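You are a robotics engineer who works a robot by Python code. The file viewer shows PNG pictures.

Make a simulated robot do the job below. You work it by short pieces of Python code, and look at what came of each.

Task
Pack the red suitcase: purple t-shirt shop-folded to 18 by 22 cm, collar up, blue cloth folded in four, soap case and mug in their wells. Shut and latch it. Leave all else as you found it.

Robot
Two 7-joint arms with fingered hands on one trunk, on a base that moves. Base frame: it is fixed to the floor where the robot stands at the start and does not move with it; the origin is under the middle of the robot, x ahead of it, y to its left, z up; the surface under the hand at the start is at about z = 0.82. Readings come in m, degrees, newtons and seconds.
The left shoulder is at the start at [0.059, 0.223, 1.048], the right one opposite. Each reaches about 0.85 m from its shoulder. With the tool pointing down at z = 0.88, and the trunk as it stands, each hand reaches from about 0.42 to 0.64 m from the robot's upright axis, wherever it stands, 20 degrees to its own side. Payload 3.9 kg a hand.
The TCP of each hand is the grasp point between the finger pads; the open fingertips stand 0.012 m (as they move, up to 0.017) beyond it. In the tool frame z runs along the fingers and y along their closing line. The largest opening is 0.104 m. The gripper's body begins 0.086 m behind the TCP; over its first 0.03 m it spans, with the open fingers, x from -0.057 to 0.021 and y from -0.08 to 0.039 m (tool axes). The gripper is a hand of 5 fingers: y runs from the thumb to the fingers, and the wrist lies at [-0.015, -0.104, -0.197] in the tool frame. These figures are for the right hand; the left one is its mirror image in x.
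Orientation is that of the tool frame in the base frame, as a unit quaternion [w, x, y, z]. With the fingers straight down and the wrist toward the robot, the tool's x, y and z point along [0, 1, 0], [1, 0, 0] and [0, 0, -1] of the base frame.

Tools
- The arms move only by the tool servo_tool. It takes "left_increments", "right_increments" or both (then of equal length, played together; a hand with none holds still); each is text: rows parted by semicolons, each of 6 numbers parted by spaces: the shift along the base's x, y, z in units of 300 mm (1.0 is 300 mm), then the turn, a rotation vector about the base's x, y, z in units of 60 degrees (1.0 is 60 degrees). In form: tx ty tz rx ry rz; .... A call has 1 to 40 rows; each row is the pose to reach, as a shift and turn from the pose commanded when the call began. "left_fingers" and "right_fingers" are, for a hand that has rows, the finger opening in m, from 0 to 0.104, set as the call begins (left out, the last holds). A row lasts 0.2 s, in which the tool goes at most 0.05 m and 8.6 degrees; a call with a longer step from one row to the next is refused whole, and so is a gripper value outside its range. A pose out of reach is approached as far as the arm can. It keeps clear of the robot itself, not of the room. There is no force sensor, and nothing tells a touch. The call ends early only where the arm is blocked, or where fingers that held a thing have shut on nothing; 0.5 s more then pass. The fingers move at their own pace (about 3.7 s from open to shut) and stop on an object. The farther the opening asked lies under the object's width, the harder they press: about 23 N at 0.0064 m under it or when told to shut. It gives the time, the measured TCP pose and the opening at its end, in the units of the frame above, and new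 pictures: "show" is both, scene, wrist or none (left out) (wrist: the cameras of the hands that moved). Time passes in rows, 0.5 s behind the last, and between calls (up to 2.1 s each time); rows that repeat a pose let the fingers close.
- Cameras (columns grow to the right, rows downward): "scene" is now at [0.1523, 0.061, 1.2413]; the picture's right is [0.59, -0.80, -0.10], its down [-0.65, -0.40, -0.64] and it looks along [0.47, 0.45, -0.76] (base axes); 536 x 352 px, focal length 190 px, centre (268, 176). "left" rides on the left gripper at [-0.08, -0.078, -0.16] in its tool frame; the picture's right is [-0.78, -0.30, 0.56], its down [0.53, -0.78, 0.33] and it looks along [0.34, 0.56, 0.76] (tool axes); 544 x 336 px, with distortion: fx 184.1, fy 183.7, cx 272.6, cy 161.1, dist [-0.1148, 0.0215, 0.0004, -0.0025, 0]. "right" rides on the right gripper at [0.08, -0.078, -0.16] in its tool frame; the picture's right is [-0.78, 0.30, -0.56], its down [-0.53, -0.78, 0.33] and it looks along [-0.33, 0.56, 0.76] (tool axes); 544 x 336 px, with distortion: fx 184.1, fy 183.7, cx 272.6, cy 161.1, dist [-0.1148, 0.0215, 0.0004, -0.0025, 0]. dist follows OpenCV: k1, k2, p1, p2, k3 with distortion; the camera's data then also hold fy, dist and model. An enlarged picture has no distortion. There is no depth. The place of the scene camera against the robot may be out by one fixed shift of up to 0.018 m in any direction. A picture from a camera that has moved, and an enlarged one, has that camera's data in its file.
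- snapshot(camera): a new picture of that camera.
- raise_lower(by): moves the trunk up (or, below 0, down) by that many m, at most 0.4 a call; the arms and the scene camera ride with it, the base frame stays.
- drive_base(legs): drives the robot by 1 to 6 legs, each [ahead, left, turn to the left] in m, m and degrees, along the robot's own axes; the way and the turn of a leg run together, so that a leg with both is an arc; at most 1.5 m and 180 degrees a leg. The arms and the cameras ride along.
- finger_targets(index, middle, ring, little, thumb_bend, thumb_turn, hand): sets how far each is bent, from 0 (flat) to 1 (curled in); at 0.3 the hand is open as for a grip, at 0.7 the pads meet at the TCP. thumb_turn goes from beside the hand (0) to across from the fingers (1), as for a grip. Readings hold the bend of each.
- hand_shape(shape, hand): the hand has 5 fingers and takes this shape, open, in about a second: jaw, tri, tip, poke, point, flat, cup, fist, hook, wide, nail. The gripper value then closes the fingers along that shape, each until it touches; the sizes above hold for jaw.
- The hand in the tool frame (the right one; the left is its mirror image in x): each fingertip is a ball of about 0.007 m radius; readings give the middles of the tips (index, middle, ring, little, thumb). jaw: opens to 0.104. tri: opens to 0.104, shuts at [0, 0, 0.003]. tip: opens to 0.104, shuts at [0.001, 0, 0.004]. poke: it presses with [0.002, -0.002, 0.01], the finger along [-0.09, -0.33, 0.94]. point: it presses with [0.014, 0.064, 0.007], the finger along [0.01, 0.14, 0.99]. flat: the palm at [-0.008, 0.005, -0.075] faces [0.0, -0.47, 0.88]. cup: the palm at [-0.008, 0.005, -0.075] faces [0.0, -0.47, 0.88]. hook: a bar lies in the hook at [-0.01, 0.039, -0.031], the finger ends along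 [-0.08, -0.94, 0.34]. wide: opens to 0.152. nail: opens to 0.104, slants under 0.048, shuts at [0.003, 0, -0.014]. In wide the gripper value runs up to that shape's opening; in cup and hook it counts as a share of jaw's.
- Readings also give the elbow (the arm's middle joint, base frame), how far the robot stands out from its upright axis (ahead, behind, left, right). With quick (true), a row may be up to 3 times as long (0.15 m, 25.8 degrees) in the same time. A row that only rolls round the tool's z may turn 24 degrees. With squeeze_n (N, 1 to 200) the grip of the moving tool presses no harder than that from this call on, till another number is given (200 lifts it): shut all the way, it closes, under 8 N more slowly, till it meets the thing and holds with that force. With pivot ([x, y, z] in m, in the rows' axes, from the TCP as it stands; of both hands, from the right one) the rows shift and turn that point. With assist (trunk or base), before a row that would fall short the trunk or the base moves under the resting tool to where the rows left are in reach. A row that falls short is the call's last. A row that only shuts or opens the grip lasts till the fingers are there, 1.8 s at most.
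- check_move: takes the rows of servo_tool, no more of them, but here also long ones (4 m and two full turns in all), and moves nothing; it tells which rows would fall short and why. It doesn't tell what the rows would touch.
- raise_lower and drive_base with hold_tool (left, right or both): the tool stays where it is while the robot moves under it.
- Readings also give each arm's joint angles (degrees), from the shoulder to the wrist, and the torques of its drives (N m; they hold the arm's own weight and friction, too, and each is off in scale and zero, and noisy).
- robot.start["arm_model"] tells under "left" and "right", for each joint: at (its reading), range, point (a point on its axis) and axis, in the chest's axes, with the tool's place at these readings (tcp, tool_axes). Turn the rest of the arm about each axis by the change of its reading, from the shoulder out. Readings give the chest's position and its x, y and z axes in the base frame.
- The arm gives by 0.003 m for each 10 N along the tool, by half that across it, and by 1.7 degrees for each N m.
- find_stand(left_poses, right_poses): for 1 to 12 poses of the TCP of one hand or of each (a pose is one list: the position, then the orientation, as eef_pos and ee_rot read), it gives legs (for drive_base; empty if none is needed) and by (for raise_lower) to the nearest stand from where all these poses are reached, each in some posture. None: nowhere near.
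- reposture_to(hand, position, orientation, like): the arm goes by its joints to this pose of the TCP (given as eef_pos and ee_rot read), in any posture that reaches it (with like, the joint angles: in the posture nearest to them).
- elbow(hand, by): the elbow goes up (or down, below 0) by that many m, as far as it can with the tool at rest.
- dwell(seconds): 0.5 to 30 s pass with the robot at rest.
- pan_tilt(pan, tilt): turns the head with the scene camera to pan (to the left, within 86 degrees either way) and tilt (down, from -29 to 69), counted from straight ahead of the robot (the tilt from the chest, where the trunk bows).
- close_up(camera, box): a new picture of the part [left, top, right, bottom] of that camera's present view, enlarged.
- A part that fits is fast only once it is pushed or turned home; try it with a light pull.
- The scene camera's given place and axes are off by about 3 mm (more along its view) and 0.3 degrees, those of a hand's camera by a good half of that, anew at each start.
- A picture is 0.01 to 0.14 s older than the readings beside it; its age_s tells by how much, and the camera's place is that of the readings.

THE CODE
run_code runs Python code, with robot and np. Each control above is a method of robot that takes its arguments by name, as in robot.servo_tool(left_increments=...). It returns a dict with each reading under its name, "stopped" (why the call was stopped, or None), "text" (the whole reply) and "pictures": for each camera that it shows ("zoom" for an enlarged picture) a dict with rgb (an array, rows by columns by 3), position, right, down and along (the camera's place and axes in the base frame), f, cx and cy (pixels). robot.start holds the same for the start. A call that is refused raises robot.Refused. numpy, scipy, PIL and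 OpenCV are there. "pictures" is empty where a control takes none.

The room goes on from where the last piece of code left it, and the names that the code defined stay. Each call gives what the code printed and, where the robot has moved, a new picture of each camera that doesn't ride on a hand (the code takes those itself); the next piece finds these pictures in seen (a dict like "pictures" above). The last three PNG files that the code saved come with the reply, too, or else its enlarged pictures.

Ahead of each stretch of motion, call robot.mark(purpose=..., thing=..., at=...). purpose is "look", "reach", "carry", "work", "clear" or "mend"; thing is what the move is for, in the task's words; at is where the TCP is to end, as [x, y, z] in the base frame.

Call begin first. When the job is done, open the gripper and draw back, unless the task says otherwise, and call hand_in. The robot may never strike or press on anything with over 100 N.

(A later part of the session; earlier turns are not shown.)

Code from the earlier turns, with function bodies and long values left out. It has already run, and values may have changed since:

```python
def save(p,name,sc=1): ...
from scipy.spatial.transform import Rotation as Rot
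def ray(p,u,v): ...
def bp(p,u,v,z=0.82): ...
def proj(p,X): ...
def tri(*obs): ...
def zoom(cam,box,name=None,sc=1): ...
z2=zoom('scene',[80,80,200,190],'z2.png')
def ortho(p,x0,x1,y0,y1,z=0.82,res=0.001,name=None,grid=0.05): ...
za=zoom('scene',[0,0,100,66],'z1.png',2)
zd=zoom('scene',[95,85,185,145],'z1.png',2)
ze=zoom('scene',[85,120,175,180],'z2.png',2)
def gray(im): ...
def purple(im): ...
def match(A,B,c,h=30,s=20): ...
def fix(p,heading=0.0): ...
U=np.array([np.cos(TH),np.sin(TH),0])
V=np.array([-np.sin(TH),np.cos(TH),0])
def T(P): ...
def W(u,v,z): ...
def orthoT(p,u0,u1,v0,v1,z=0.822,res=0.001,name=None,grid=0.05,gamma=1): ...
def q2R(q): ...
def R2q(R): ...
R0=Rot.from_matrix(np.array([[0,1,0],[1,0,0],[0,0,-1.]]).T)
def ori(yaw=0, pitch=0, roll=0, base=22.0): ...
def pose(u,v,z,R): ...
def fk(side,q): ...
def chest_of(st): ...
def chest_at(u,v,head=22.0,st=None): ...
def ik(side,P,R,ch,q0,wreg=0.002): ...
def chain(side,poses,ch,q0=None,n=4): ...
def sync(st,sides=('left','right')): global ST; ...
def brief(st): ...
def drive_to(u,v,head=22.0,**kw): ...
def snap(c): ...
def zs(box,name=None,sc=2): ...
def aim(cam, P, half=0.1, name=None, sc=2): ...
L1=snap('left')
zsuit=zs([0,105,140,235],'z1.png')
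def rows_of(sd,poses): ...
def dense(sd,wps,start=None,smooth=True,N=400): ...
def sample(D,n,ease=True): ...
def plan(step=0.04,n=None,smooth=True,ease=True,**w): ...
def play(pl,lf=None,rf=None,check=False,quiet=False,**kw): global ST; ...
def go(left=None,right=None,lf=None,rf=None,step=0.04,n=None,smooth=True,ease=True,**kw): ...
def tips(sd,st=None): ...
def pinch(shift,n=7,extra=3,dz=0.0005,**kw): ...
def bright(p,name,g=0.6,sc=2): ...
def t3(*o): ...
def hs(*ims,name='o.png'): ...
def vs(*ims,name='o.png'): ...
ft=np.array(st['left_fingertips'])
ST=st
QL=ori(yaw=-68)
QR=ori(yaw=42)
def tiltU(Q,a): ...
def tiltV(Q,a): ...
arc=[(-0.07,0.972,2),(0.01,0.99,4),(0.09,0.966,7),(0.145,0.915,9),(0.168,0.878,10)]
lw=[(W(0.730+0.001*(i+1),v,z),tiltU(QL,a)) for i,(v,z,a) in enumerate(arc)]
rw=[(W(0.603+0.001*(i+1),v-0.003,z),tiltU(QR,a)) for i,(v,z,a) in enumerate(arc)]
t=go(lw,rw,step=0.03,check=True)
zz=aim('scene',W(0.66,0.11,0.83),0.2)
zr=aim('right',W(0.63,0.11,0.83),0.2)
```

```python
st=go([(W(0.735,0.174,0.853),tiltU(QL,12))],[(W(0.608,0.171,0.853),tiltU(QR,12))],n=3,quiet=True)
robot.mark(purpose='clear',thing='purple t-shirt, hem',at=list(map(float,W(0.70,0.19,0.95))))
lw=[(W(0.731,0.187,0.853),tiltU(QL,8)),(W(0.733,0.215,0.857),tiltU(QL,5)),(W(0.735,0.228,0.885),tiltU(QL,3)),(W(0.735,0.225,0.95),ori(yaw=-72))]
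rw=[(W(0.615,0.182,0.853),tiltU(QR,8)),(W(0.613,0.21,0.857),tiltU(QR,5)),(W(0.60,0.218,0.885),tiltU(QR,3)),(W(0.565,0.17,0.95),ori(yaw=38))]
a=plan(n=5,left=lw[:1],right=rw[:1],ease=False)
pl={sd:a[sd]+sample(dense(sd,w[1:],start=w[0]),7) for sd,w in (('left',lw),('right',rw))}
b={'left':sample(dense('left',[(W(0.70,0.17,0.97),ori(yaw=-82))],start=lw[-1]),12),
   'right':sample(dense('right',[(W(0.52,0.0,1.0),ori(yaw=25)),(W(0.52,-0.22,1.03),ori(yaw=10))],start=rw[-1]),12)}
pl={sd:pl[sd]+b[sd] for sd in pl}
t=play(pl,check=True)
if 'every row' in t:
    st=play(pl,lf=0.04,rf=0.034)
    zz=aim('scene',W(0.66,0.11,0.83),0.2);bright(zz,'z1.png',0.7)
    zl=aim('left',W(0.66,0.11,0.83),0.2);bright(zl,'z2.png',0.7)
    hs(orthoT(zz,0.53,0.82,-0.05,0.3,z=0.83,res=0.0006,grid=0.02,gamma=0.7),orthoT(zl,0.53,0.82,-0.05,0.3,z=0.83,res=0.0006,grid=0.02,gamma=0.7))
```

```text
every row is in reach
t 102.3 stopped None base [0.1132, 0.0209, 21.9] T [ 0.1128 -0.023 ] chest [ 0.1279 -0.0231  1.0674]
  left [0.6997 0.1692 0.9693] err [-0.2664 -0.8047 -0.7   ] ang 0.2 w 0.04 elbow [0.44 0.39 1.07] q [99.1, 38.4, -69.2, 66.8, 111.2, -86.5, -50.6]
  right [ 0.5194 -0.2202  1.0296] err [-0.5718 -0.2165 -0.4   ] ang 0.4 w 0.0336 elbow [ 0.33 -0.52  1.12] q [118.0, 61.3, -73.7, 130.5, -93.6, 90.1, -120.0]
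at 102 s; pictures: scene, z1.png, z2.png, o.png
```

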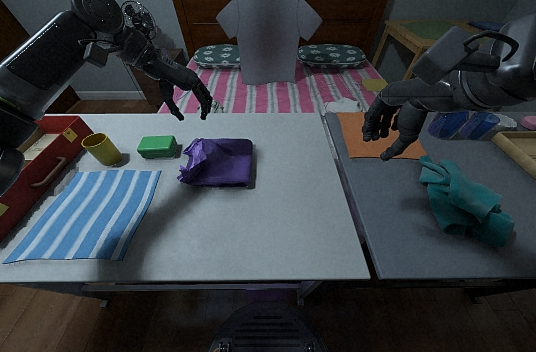

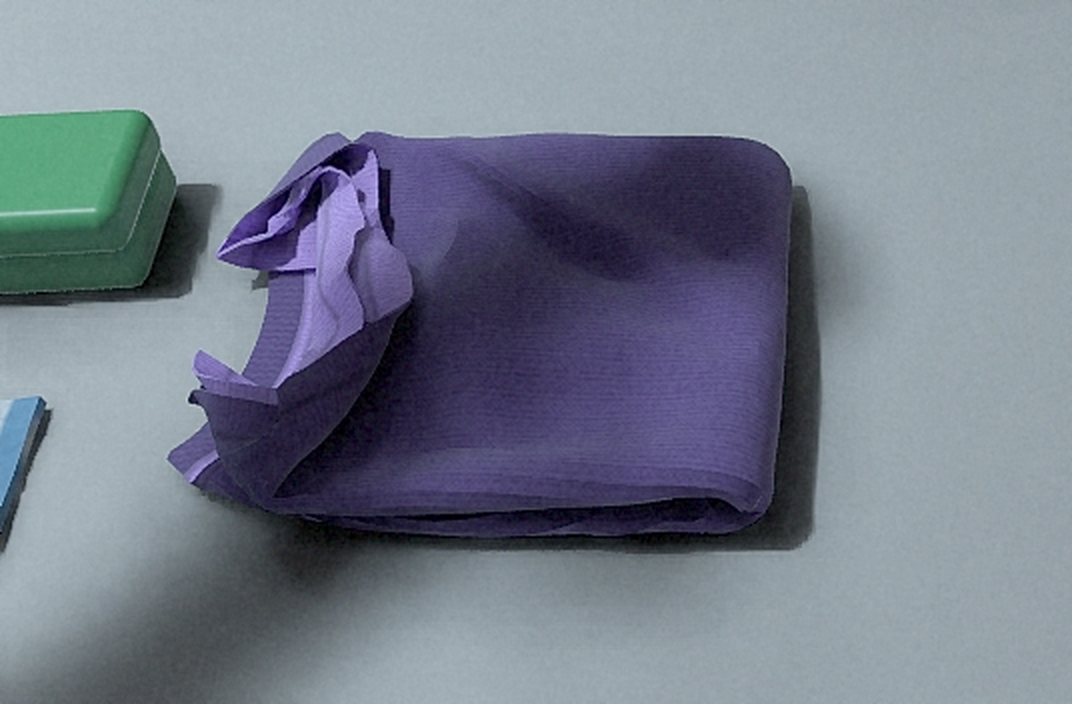

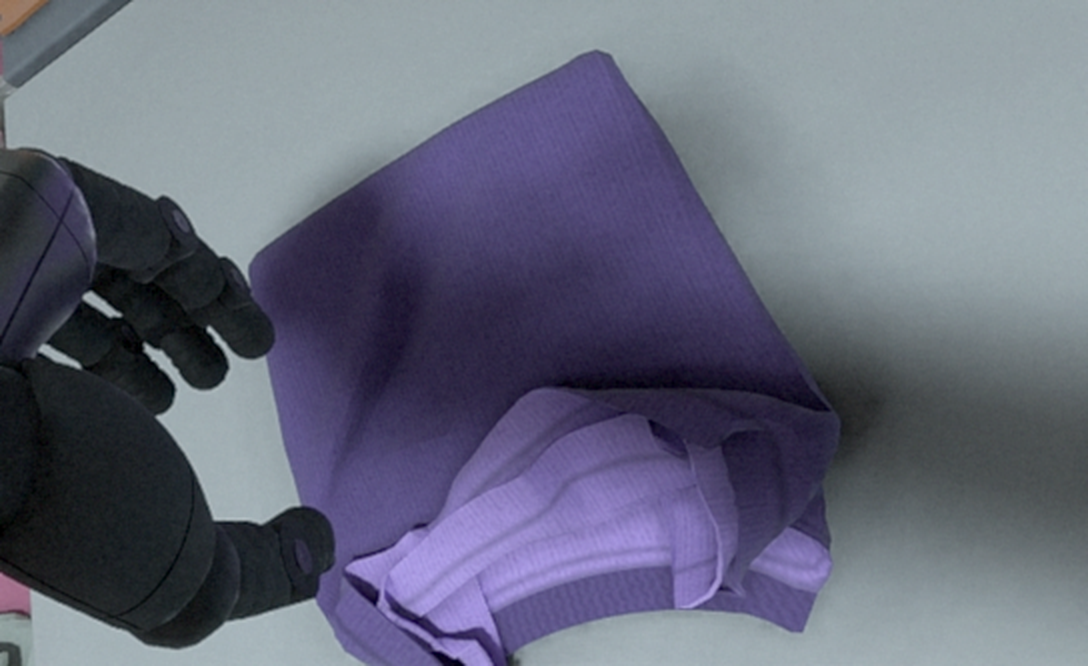

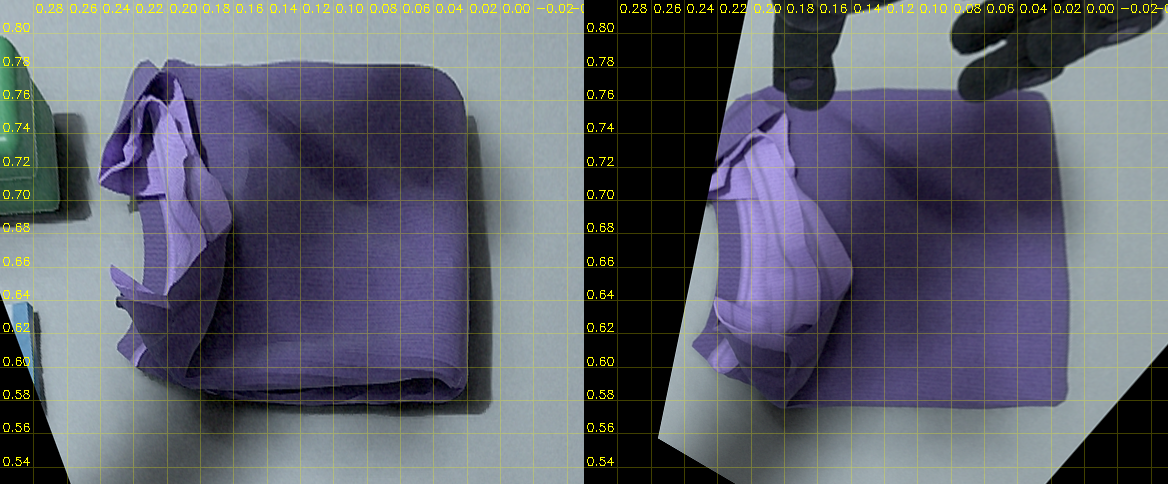

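```python
t3((zl,685,607),(zz,199,351));t3((zl,745,595),(zz,193,398));t3((zl,535,390),(zz,411,280));t3((zl,345,567),(zz,375,150));t3((zl,700,447),(zz,278,392));t3((zl,835,412),(zz,275,497));t3((zl,600,52),(zz,765,515))
ch=chest_of(ST)
for yw in (-10,-20):
  Q=ori(yaw=yw,pitch=25)
  print(T(Q.apply(np.vstack([ft,[[0.008,0.005,-0.075],[-0.08,-0.078,-0.16],[0.015,-0.104,-0.197]]]))).round(3))
  chain('left',[(W(0.67,0.10,0.88),ori(yaw=(yw-82)/2,pitch=15)),(W(0.65,0.085,0.80),Q),(W(0.65,0.195,0.795),Q),(W(0.65,0.195,0.778),Q)],ch)
```

```text
[0.6388 0.2211 0.852 ] [0.0024 0.0024]
[0.623  0.2213 0.8453] [0.0026 0.0026]
[0.6538 0.1479 0.8687] [0.0047 0.0047]
[0.7431 0.182  0.8527] [0.0022 0.0022]
[0.6141 0.1829 0.8603] [0.0004 0.0004]
[0.5788 0.1809 0.8472] [0.0026 0.0026]
[0.5798 0.0203 0.8382] [0.0001 0.0001]
[[ 0.072 -0.024  0.057]
 [ 0.086 -0.005  0.057]
 [ 0.083  0.019  0.06 ]
 [ 0.059  0.044  0.06 ]
 [ 0.021 -0.049  0.064]
 [-0.025  0.013  0.07 ]
 [-0.15  -0.055  0.112]
 [-0.172  0.046  0.135]]
left [0.67 0.1  0.88] q [ 75.  50. -62. 106.  73. -51.   7.] err 0.000 0.0 elbow [0.37 0.44 0.98]
left [0.65  0.085 0.8  ] q [ 46.  38. -53. 122.   4. -70.  56.] err 0.000 0.0 elbow [0.34 0.39 0.86]
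left [0.65  0.195 0.795] q [ 41.  58. -48. 122.  13. -52.  58.] err 0.000 0.0 elbow [0.28 0.47 0.91]
left [0.65  0.195 0.778] q [ 39.  57. -48. 121.  11. -50.  58.] err 0.000 0.0 elbow [0.27 0.47 0.91]
[[ 0.067 -0.036  0.057]
 [ 0.084 -0.02   0.057]
 [ 0.085  0.005  0.06 ]
 [ 0.066  0.034  0.06 ]
 [ 0.013 -0.052  0.064]
 [-0.023  0.017  0.07 ]
 [-0.157 -0.028  0.112]
 [-0.162  0.075  0.135]]
left [0.67 0.1  0.88] q [ 78.  51. -66. 104.  81. -49.  -2.] err 0.000 0.0 elbow [0.38 0.44 0.99]
left [0.65  0.085 0.8  ] q [ 43.  41. -49. 121.  14. -58.  45.] err 0.000 0.0 elbow [0.32 0.4  0.86]
left [0.65  0.195 0.795] q [ 39.  61. -45. 119.  26. -40.  44.] err 0.000 0.0 elbow [0.27 0.48 0.92]
left [0.65  0.195 0.778] q [ 37.  60. -45. 117.  23. -38.  44.] err 0.000 0.0 elbow [0.26 0.47 0.91]
at 102 s; pictures: none, as the robot has not moved
```

```python
robot.mark(purpose='work',thing='purple t-shirt, smooth the hem flat',at=list(map(float,W(0.635,0.20,0.78))))
st=robot.raise_lower(by=0.11,hold_tool='both');sync(st);brief(st);print(st['chest axes'],st['trunk travel left (down, up)'])
Q=ori(yaw=-25,pitch=25)
lw=[(W(0.66,0.11,0.90),ori(yaw=-50,pitch=14)),(W(0.635,0.085,0.83),ori(yaw=-27,pitch=24)),(W(0.635,0.10,0.803),Q),(W(0.637,0.15,0.799),Q),(W(0.64,0.197,0.796),Q),(W(0.64,0.203,0.778),Q)]
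chain('left',lw,chest_of(ST));t=go(lw,None,step=0.03,check=True)
```

```text
t 104.6 stopped None base [0.1132, 0.0209, 21.9] T [ 0.1128 -0.023 ] chest [ 0.0941 -0.0231  1.1783]
  left [0.6993 0.1692 0.968 ] err [0. 0. 0.] ang 0.0 w 0.04 elbow [0.41 0.37 1.14] q [83.8, 34.6, -74.5, 57.9, 110.8, -77.2, -62.2]
  right [ 0.5197 -0.2197  1.0281] err [0. 0. 0.] ang 0.0 w 0.0336 elbow [ 0.3  -0.53  1.2 ] q [100.5, 63.1, -88.5, 132.7, -113.6, 75.6, -116.7]
[[0.9275, 0.372, -0.038], [-0.3722, 0.9281, 0.0003], [0.0354, 0.0139, 0.9993]] [-0.293, 0.099]
left [0.66 0.11 0.9 ] q [ 63.  48. -69.  94.  79. -40. -11.] err 0.000 0.0 elbow [0.34 0.43 1.07]
left [0.635 0.085 0.83 ] q [ 26.  35. -41. 106.  20. -42.  25.] err 0.000 0.0 elbow [0.26 0.37 0.93]
left [0.635 0.1   0.803] q [ 22.  35. -39. 103.  17. -37.  26.] err 0.000 0.0 elbow [0.24 0.37 0.92]
left [0.637 0.15  0.799] q [ 22.  42. -39. 102.  23. -30.  24.] err 0.000 0.0 elbow [0.23 0.41 0.95]
left [0.64  0.197 0.796] q [ 23.  50. -42.  99.  31. -23.  22.] err 0.000 0.0 elbow [0.23 0.44 0.98]
left [0.64  0.203 0.778] q [ 23.  49. -43.  96.  31. -20.  21.] err 0.000 0.0 elbow [0.23 0.44 0.97]
every row is in reach
at 105 s; pictures: scene
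```

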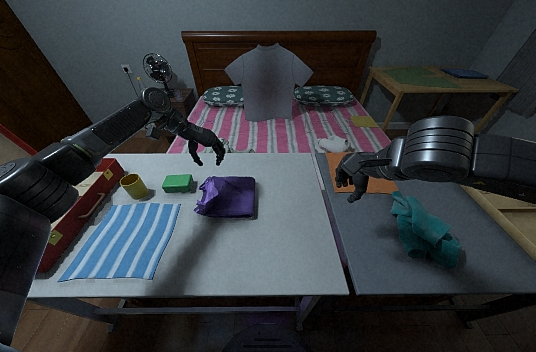

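```python
st=robot.hand_shape(shape='flat',hand='left');ST=st
Q=ori(yaw=-25,pitch=28)
lw=[(W(0.655,0.11,0.90),ori(yaw=-50,pitch=15)),(W(0.628,0.08,0.83),ori(yaw=-28,pitch=26)),(W(0.625,0.095,0.793),Q),(W(0.627,0.15,0.790),Q),(W(0.635,0.20,0.787),Q),(W(0.64,0.208,0.774),Q)]
pl=plan(step=0.035,left=lw[:2])
pl['left']+=sample(dense('left',lw[2:],start=lw[1]),11)+[lw[-1]]
t=play(pl,check=True)
if 'every row' in t:
    st=play(pl)
    robot.mark(purpose='reach',thing='purple t-shirt, folded end',at=list(map(float,W(0.667,0.045,0.835))))
    st=go([(W(0.642,0.208,0.82),Q),(W(0.655,0.17,0.90),ori(yaw=-50,pitch=15)),(W(0.665,0.09,0.935),ori(yaw=-85,pitch=0))],step=0.035)
    zz=aim('scene',W(0.66,0.11,0.83),0.2);bright(zz,'z1.png',0.7)
    zl=aim('left',W(0.66,0.11,0.83),0.2);bright(zl,'z2.png',0.7)
    hs(orthoT(zz,0.53,0.82,-0.05,0.3,z=0.83,res=0.0006,grid=0.02,gamma=0.7),orthoT(zl,0.53,0.82,-0.05,0.3,z=0.83,res=0.0006,grid=0.02,gamma=0.7))
```

```text
every row is in reach
t 110.8 stopped None base [0.1132, 0.0208, 21.9] T [ 0.1127 -0.0231] chest [ 0.0926 -0.0228  1.1785]
  left [0.6406 0.2083 0.7753] err [0.5763 0.3038 1.3   ] ang 0.4 w 0.0 elbow [0.24 0.45 1.  ] q [29.6, 54.0, -56.4, 95.6, 4.2, -13.8, 54.6]
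  right [ 0.519  -0.2193  1.0295] err [-0.7043  0.3924  1.4   ] ang 0.1 w 0.0336 elbow [ 0.3  -0.53  1.2 ] q [100.6, 63.0, -88.5, 132.6, -113.5, 75.6, -116.8]
t 115.0 stopped None base [0.1132, 0.0208, 21.9] T [ 0.1127 -0.0231] chest [ 0.0942 -0.0234  1.1773]
  left [0.6655 0.09   0.9357] err [ 0.458 -0.034  0.7  ] ang 0.4 w 0.0 elbow [0.42 0.36 1.18] q [92.7, 33.3, -99.1, 70.8, 124.5, -58.6, -58.5]
  right [ 0.5197 -0.2199  1.0291] err [-0.0749 -0.1854  1.    ] ang 0.0 w 0.0336 elbow [ 0.3  -0.53  1.2 ] q [100.8, 63.1, -88.4, 132.7, -113.3, 75.8, -116.8]
at 115 s; pictures: scene, z1.png, z2.png, o.png
```

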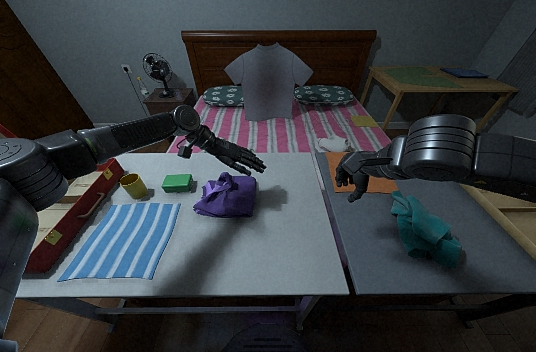

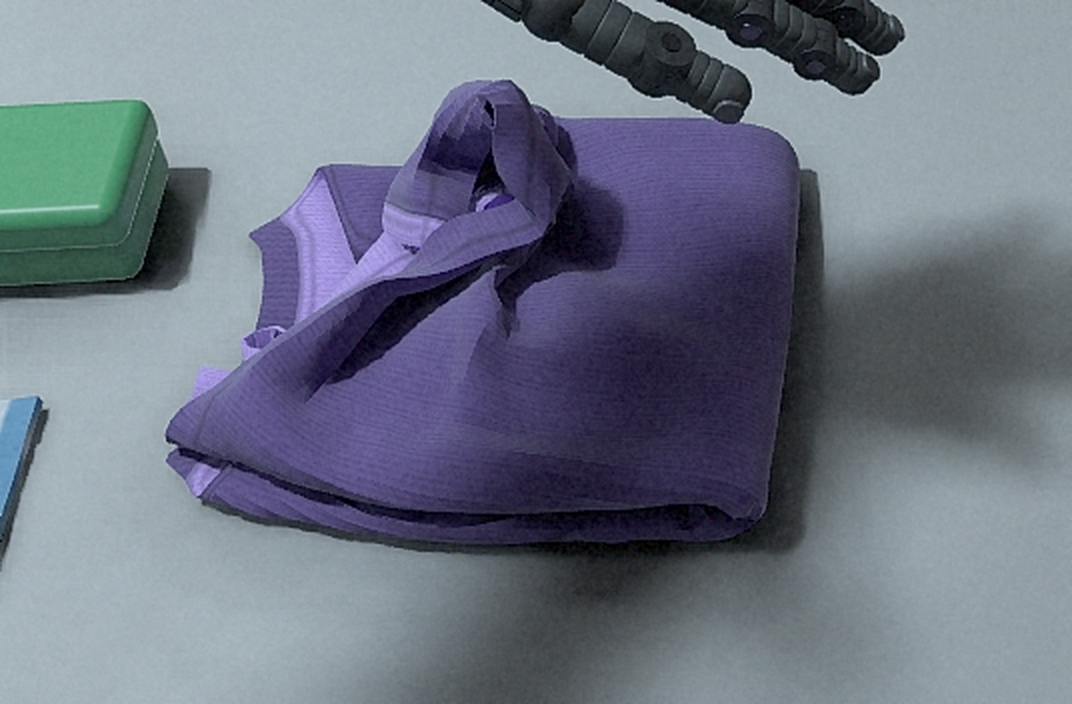

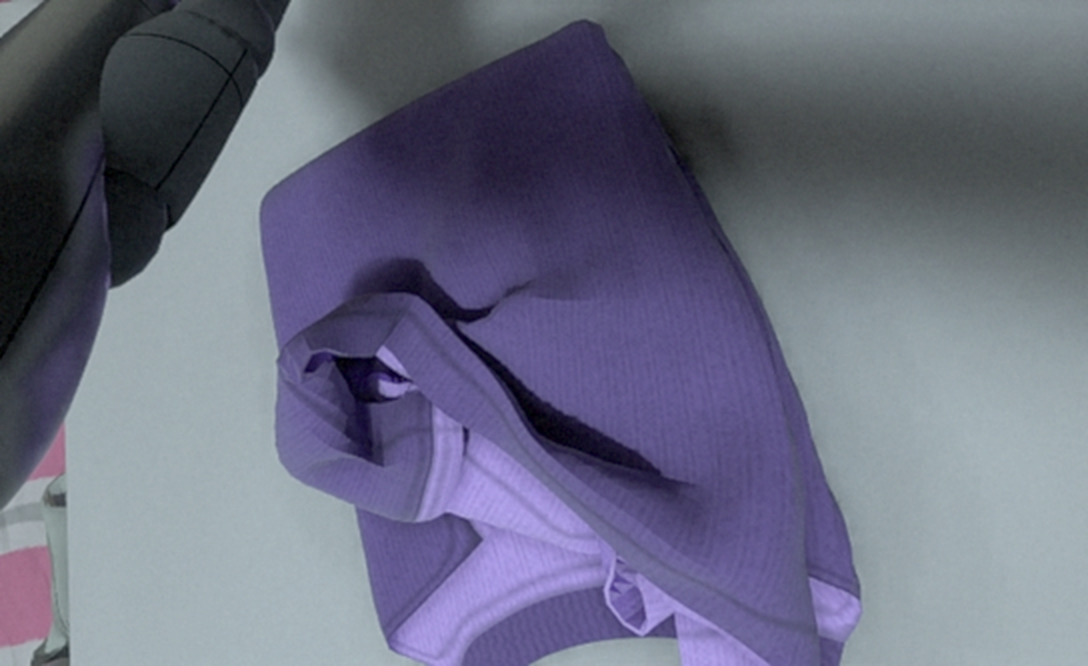

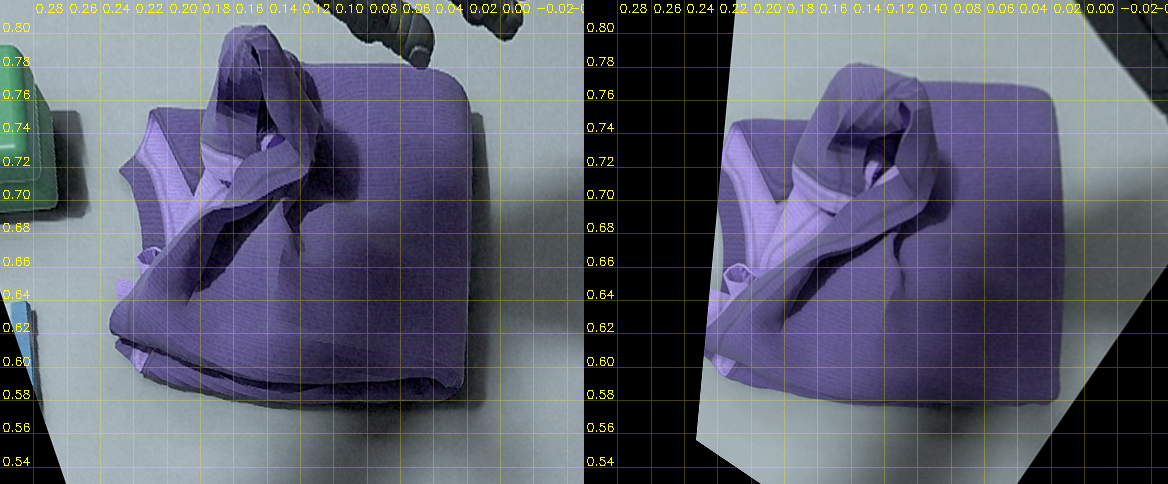

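```python
zz=aim('scene',W(0.73,0.14,0.86),0.08);bright(zz,'z1.png',0.6)
zl=aim('left',W(0.73,0.14,0.86),0.08);bright(zl,'z2.png',0.6)
print(ST['left_fingertips'],ST['left_bend'],ST['left_shape'])
```

```text
[[-0.012, 0.0961, -0.0239], [0.0107, 0.1061, -0.0191], [0.0327, 0.0977, -0.024], [0.0556, 0.0754, -0.0371], [-0.0406, 0.0566, -0.047]] [0.0, 0.0, 0.0, 0.0, 0.7, 0.0] flat
at 115 s; pictures: z1.png, z2.png
```

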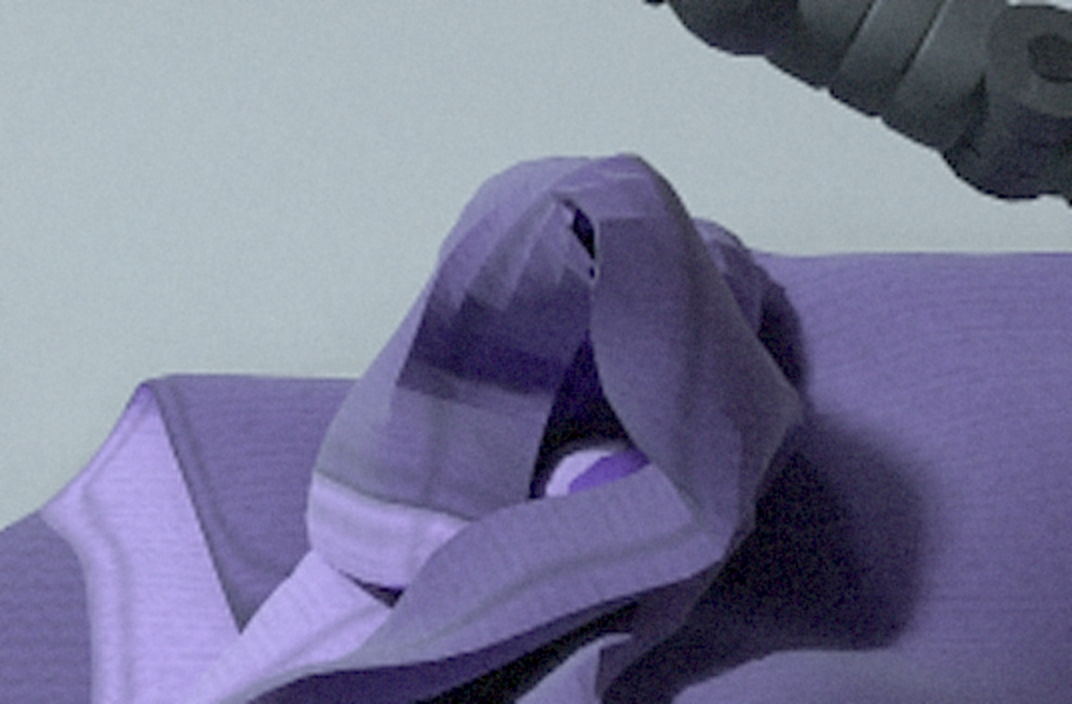

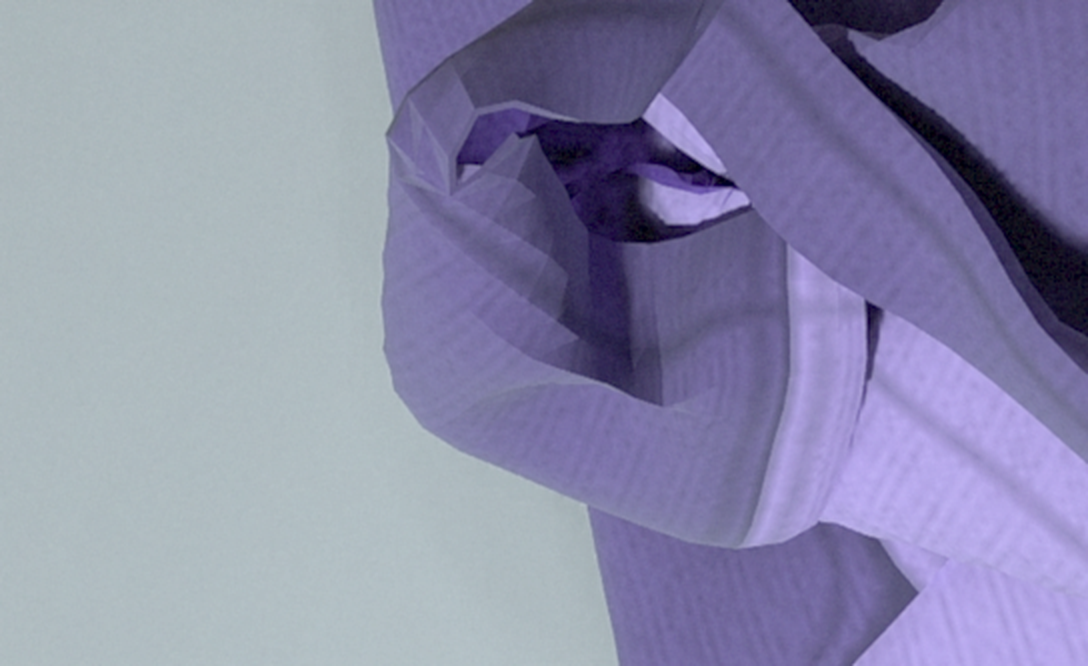

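```python
t3((zl,452,192),(zz,553,195));t3((zl,475,110),(zz,597,222));t3((zl,412,100),(zz,630,156));t3((zl,657,92),(zz,652,462));t3((zl,745,547),(zz,314,472));t3((zl,665,405),(zz,398,385));t3((zl,388,135),(zz,575,160))
```

```text
[0.7087 0.1271 0.9097] [0.0021 0.0021]
[0.7013 0.1195 0.9119] [0.0019 0.0019]
[0.7087 0.1159 0.9158] [0.0029 0.0029]
[0.6971 0.1175 0.87  ] [0.0014 0.0014]
[0.7123 0.1725 0.8515] [0.0022 0.0022]
[0.7052 0.1542 0.8765] [0.0023 0.0023]
[0.7074 0.1213 0.9197] [0.0001 0.0001]
at 115 s; pictures: none, as the robot has not moved
```

```python
robot.mark(purpose='mend',thing='purple t-shirt, far hem corner turned back',at=list(map(float,W(0.706,0.127,0.903))))
st=robot.hand_shape(shape='jaw',hand='left');ST=st
Q=ori(yaw=-85,pitch=0)
lw=[(W(0.69,0.115,0.945),Q),(W(0.706,0.127,0.935),Q),(W(0.706,0.127,0.903),Q)]
st=go(lw,None,n=11,lf=0.04)
print(tips('left'))
zl=aim('left',W(0.706,0.127,0.90),0.06);bright(zl,'z2.png',0.6)
```

```text
t 118.5 stopped None base [0.1132, 0.0208, 21.9] T [ 0.1127 -0.0231] chest [ 0.0941 -0.0233  1.1788]
  left [0.707  0.127  0.9038] err [0.9595 0.0172 0.8   ] ang 0.3 w 0.0387 elbow [0.43 0.34 1.15] q [87.3, 28.4, -96.3, 52.5, 127.3, -64.7, -71.6]
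  right [ 0.5198 -0.2198  1.0289] err [ 0.0553 -0.1302  0.8   ] ang 0.0 w 0.0336 elbow [ 0.3  -0.53  1.2 ] q [100.5, 63.1, -88.5, 132.7, -113.6, 75.6, -116.7]
[[0.7031 0.0998 0.8993]
 [0.7197 0.1015 0.8994]
 [0.7369 0.1017 0.9032]
 [0.7528 0.1009 0.9158]
 [0.7044 0.1545 0.9015]]
at 119 s; pictures: scene, z2.png
```

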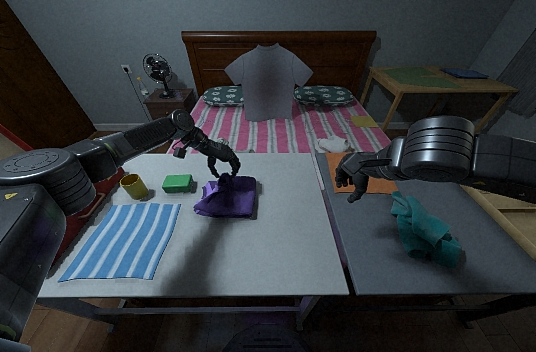

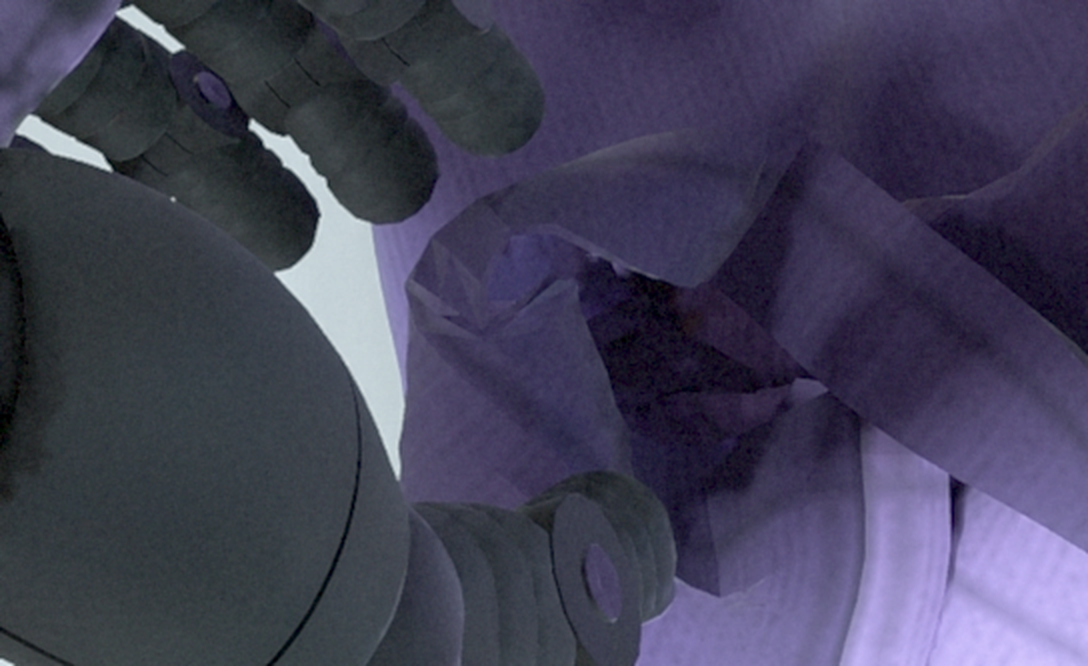

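```python
st=pinch({'left':U*0.002-V*0.002},n=3,extra=6,dz=0,quiet=True)
lw=[(W(0.722,0.165,0.908),ori(yaw=-87,pitch=8)),(W(0.742,0.198,0.878),ori(yaw=-90,pitch=18)),(W(0.748,0.208,0.847),ori(yaw=-90,pitch=24))]
t=go(lw,None,step=0.025,check=True)
if 'every row' in t:
    st=go(lw,None,step=0.025)
    zz=aim('scene',W(0.66,0.11,0.83),0.2);bright(zz,'z1.png',0.7)
    bright(snap('left'),'l.png')
```

```text
left hand would fall short: row 4, 5, 6 (row 4: the arm is stretched; short by 0.021 m and 4.0 degrees; the last pose is in reach with the trunk moved by -0.2 m; with assist the robot looks for a place from which the rows are in reach)
at 122 s; pictures: scene
```

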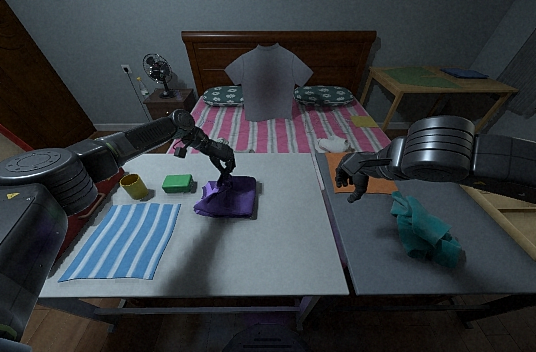

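```python
lw=[(W(0.722,0.165,0.908),ori(yaw=-78,pitch=8)),(W(0.742,0.198,0.878),ori(yaw=-68,pitch=17)),(W(0.748,0.208,0.847),ori(yaw=-64,pitch=22))]
t=go(lw,None,step=0.025,check=True)
if 'every row' in t:
    st=go(lw,None,step=0.025)
    zz=aim('scene',W(0.66,0.11,0.83),0.2);bright(zz,'z1.png',0.7)
    bright(snap('left'),'l.png')
```

```text
every row is in reach
t 124.5 stopped None base [0.1132, 0.0209, 21.9] T [ 0.1128 -0.023 ] chest [ 0.0938 -0.0228  1.179 ]
  left [0.7489 0.2093 0.8479] err [0.9335 1.2838 0.9   ] ang 0.6 w 0.0 elbow [0.39 0.37 1.08] q [70.0, 35.2, -79.7, 40.0, 143.3, -55.6, -88.7]
  right [ 0.5196 -0.2193  1.0293] err [-0.1658  0.3905  1.2   ] ang 0.1 w 0.0336 elbow [ 0.3  -0.53  1.2 ] q [100.5, 63.0, -88.5, 132.7, -113.6, 75.6, -116.7]
at 125 s; pictures: scene, z1.png, l.png
```

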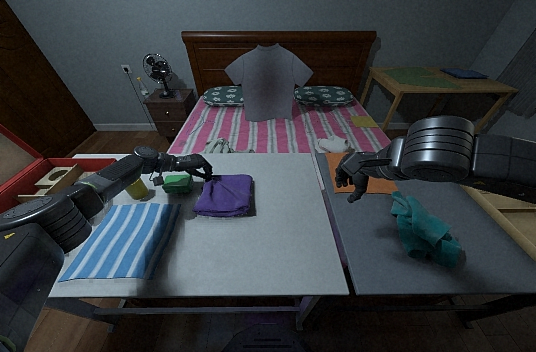

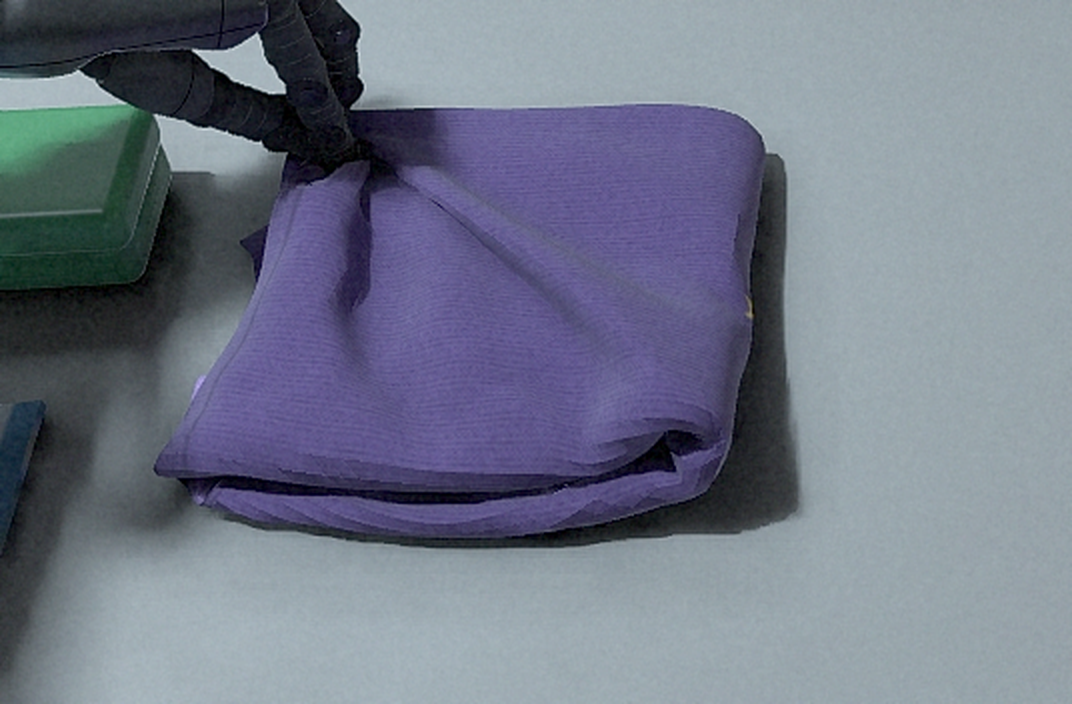

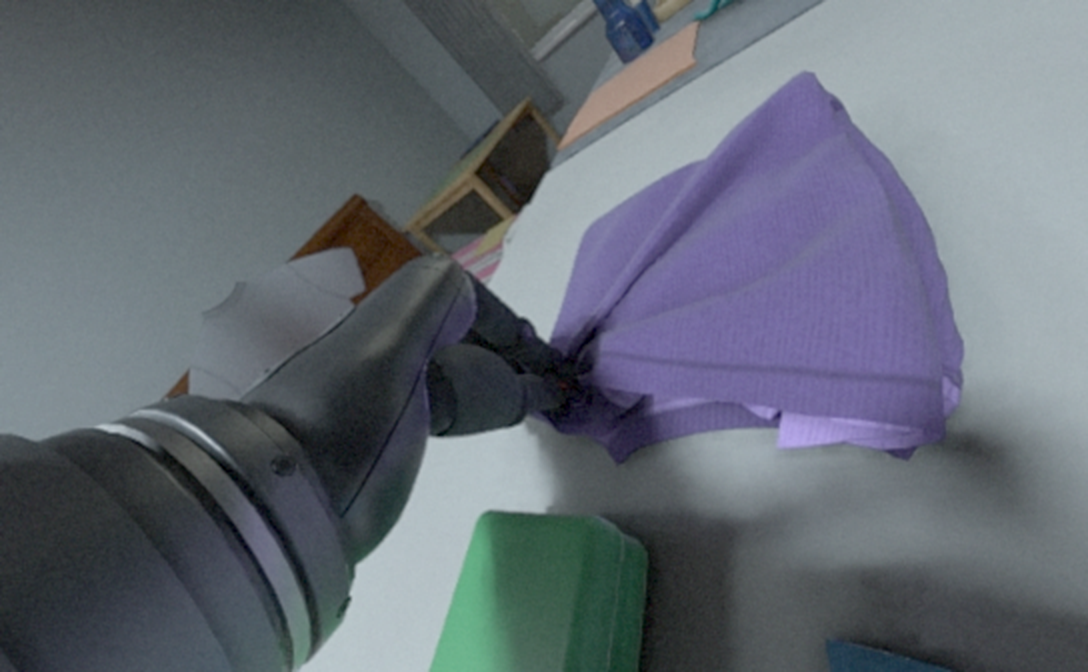

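```python
st=go([(W(0.733,0.187,0.848),ori(yaw=-66,pitch=22))],n=4)
zz=aim('scene',W(0.66,0.11,0.83),0.2);bright(zz,'z1.png',0.7)
orthoT(zz,0.53,0.82,-0.05,0.3,z=0.83,res=0.0005,grid=0.02,gamma=0.7,name='o.png')
```

```text
t 126.0 stopped None base [0.1132, 0.0209, 21.9] T [ 0.1128 -0.023 ] chest [ 0.0937 -0.0228  1.179 ]
  left [0.7334 0.1882 0.849 ] err [0.3918 1.1683 1.    ] ang 0.3 w 0.0 elbow [0.39 0.38 1.08] q [69.4, 37.5, -80.2, 48.0, 141.5, -52.6, -85.9]
  right [ 0.5197 -0.2193  1.0292] err [-0.0731  0.3531  1.1   ] ang 0.1 w 0.0336 elbow [ 0.3  -0.53  1.2 ] q [100.5, 63.0, -88.5, 132.7, -113.6, 75.6, -116.7]
at 126 s; pictures: scene, z1.png, o.png
```

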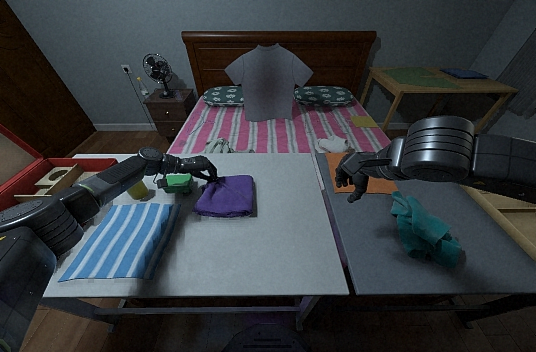

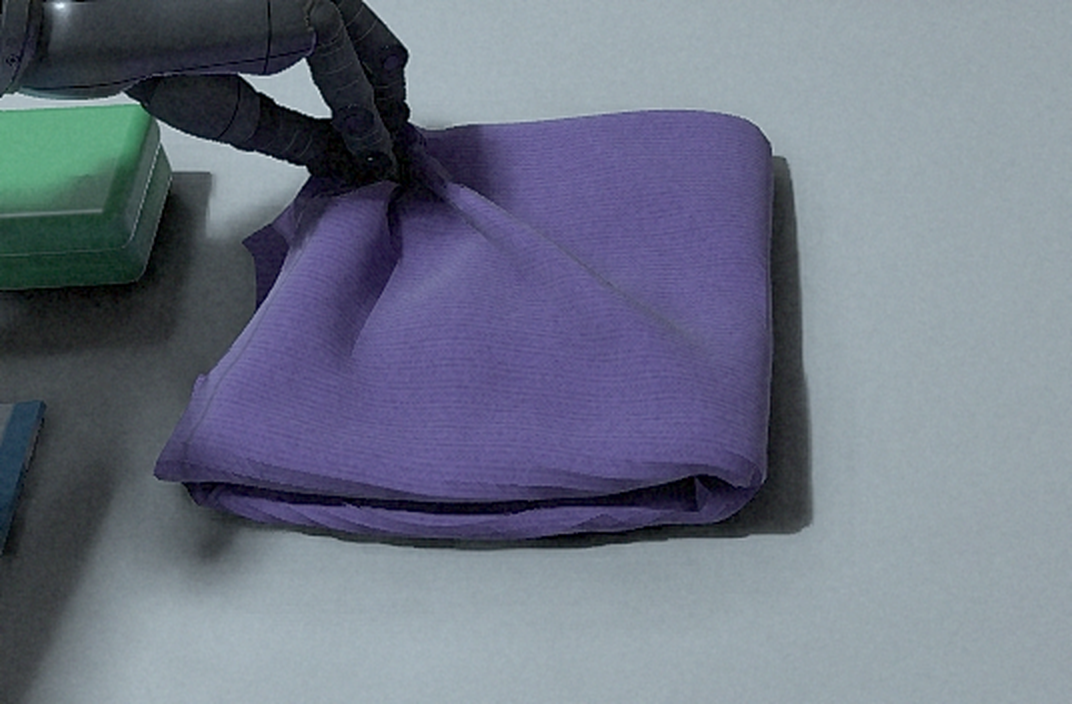

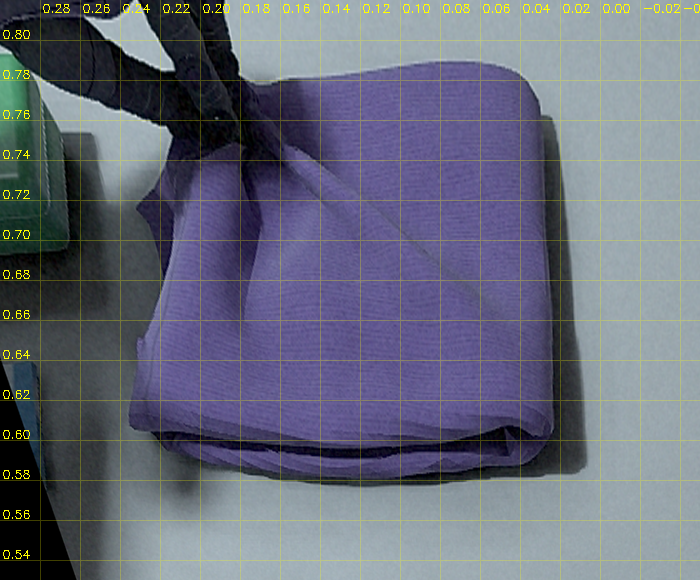

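```python
robot.mark(purpose='reach',thing='purple t-shirt, folded end',at=list(map(float,W(0.672,0.045,0.835))))
w0=(W(0.729,0.199,0.852),ori(yaw=-66,pitch=18))
pl=plan(n=5,left=[w0],ease=False)
pl['left']+=sample(dense('left',[(W(0.728,0.208,0.885),ori(yaw=-66,pitch=14)),(W(0.715,0.18,0.925),ori(yaw=-72,pitch=8)),(W(0.675,0.07,0.925),ori(yaw=-88,pitch=0))],start=w0),9)
t=play(pl,check=True)
if 'every row' in t:
    st=play(pl,lf=0.034)
    zz=aim('scene',W(0.66,0.11,0.83),0.2);bright(zz,'z1.png',0.7)
    zl=aim('left',W(0.66,0.11,0.83),0.2);bright(zl,'z2.png',0.7)
    hs(orthoT(zz,0.53,0.82,-0.05,0.3,z=0.83,res=0.0006,grid=0.02,gamma=0.7),orthoT(zl,0.53,0.82,-0.05,0.3,z=0.83,res=0.0006,grid=0.02,gamma=0.7))
```

```text
every row is in reach
t 129.2 stopped None base [0.1132, 0.0208, 21.9] T [ 0.1127 -0.0231] chest [ 0.0942 -0.0237  1.178 ]
  left [0.6758 0.0698 0.926 ] err [ 0.7686 -0.1621  1.    ] ang 0.5 w 0.0346 elbow [0.43 0.34 1.16] q [88.6, 28.5, -93.8, 64.7, 121.2, -62.3, -61.0]
  right [ 0.5198 -0.2201  1.0291] err [ 0.0356 -0.4458  1.    ] ang 0.0 w 0.0336 elbow [ 0.3  -0.53  1.2 ] q [100.7, 63.0, -88.4, 132.7, -113.4, 75.7, -116.8]
at 129 s; pictures: scene, z1.png, z2.png, o.png
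```

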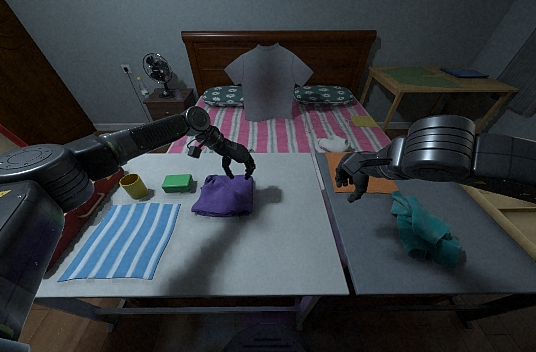

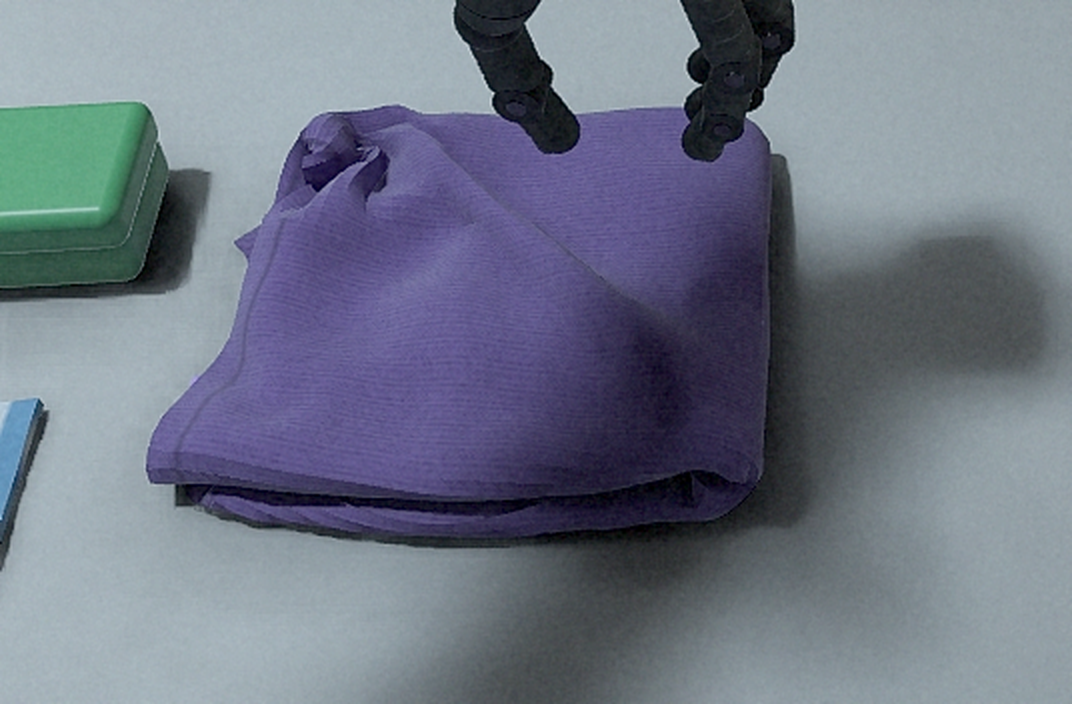

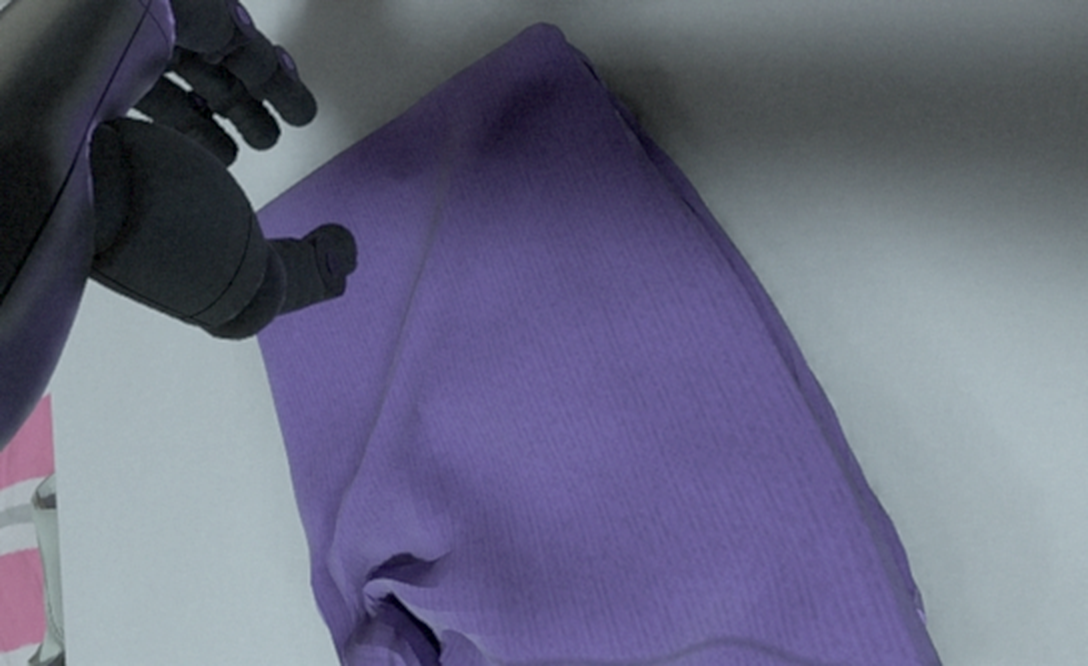

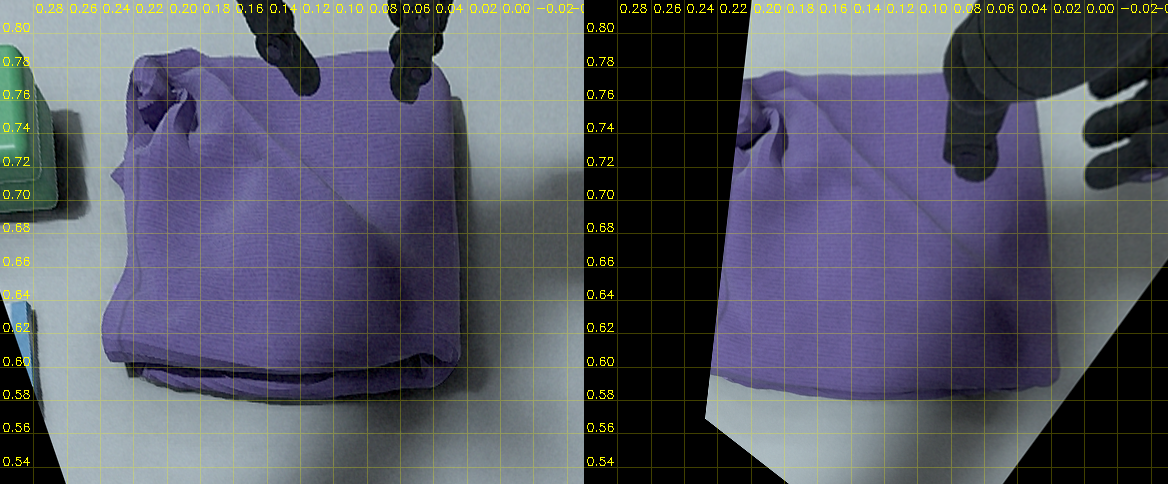

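```python
zdf,zef,zaf,z2f=fix(zd),fix(ze),fix(za),fix(z2)
print('far front rim');t3((zdf,997,97),(zsuit,618,92))
print('near front rim');t3((zef,245,503),(zsuit,160,566),(L1,514,530))
print('stud near');t3((zef,510,330),(zsuit,308,450))
print('stud far');t3((zdf,915,233),(zsuit,582,160))
print('div far top');t3((zdf,642,153),(zsuit,410,122))
print('plate near bottom');t3((zef,520,438),(zsuit,318,503));t3((zef,596,360),(zsuit,357,458))
print('plate near top');t3((zef,436,348),(zsuit,264,465));t3((zef,517,272),(zsuit,310,420))
print('lid far corner');t3((zaf,622,156),(L1,135,302))
print('hasp far tip');t3((zaf,135,32),(L1,53,357));t3((zaf,232,12),(L1,65,337))
for h in (0.91,0.92,0.93):
    print(h,'ff',T(bp(zdf,997/2,97/2,h)),'fb',T(bp(zdf,385/2,82/2,h)),'nf',T(bp(zef,245/2,503/2,h)),'nfL',T(bp(L1,514/2,530/2,h)))
print('bottom nf',T(bp(zef,450/2,682/2,0.82)),T(bp(zsuit,290/2,635/2,0.82)))
print('floor',T(bp(zdf,188/2,505/2,0.824)),T(bp(zdf,708/2,266/2,0.824)),T(bp(zdf,545/2,418/2,0.824)),'print corner',T(bp(zef,310/2,147/2,0.824)),T(bp(L1,405/2,560/2,0.824)))
print('table corner',T(bp(L1,394/2,633/2,0.82)))
```

```text
far front rim
[0.8111 0.5816 0.8984] [0.0006 0.0006]
near front rim
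[0.4048 0.5796 0.8966] [0.0006 0.0039 0.0044]
stud near
[0.4829 0.5727 0.8865] [0.0014 0.0014]
stud far
[0.7498 0.5845 0.8814] [0.0015 0.0015]
div far top
[0.8081 0.7502 0.8743] [0.0014 0.0014]
plate near bottom
[0.4663 0.5748 0.8621] [0.0015 0.0015]
[0.5002 0.5808 0.8586] [0.001 0.001]
plate near top
[0.4678 0.5785 0.893 ] [0.0014 0.0014]
[0.4954 0.5733 0.8961] [0.0014 0.0014]
lid far corner
[0.8101 0.9338 1.1737] [0.0007 0.0007]
hasp far tip
[0.7423 0.9964 1.218 ] [0.0022 0.0022]
[0.7714 0.9947 1.2184] [0.0007 0.0007]
0.91 ff [0.7886 0.562  0.91  ] fb [0.7867 0.8272 0.91  ] nf [0.3958 0.5565 0.91  ] nfL [0.3998 0.5726 0.91  ]
0.92 ff [0.7696 0.5447 0.92  ] fb [0.7677 0.8019 0.92  ] nf [0.3887 0.5394 0.92  ] nfL [0.3984 0.5648 0.92  ]
0.93 ff [0.7505 0.5275 0.93  ] fb [0.7487 0.7766 0.93  ] nf [0.3816 0.5223 0.93  ] nfL [0.397  0.5569 0.93  ]
bottom nf [0.4104 0.5865 0.82  ] [0.4132 0.5828 0.82  ]
floor [0.6413 0.8615 0.824 ] [0.812  0.7581 0.824 ] [0.7072 0.7535 0.824 ] print corner [0.6135 0.832  0.824 ] [0.4289 0.8382 0.824 ]
table corner [0.3454 0.8865 0.82  ]
at 129 s; pictures: none, as the robot has not moved
```

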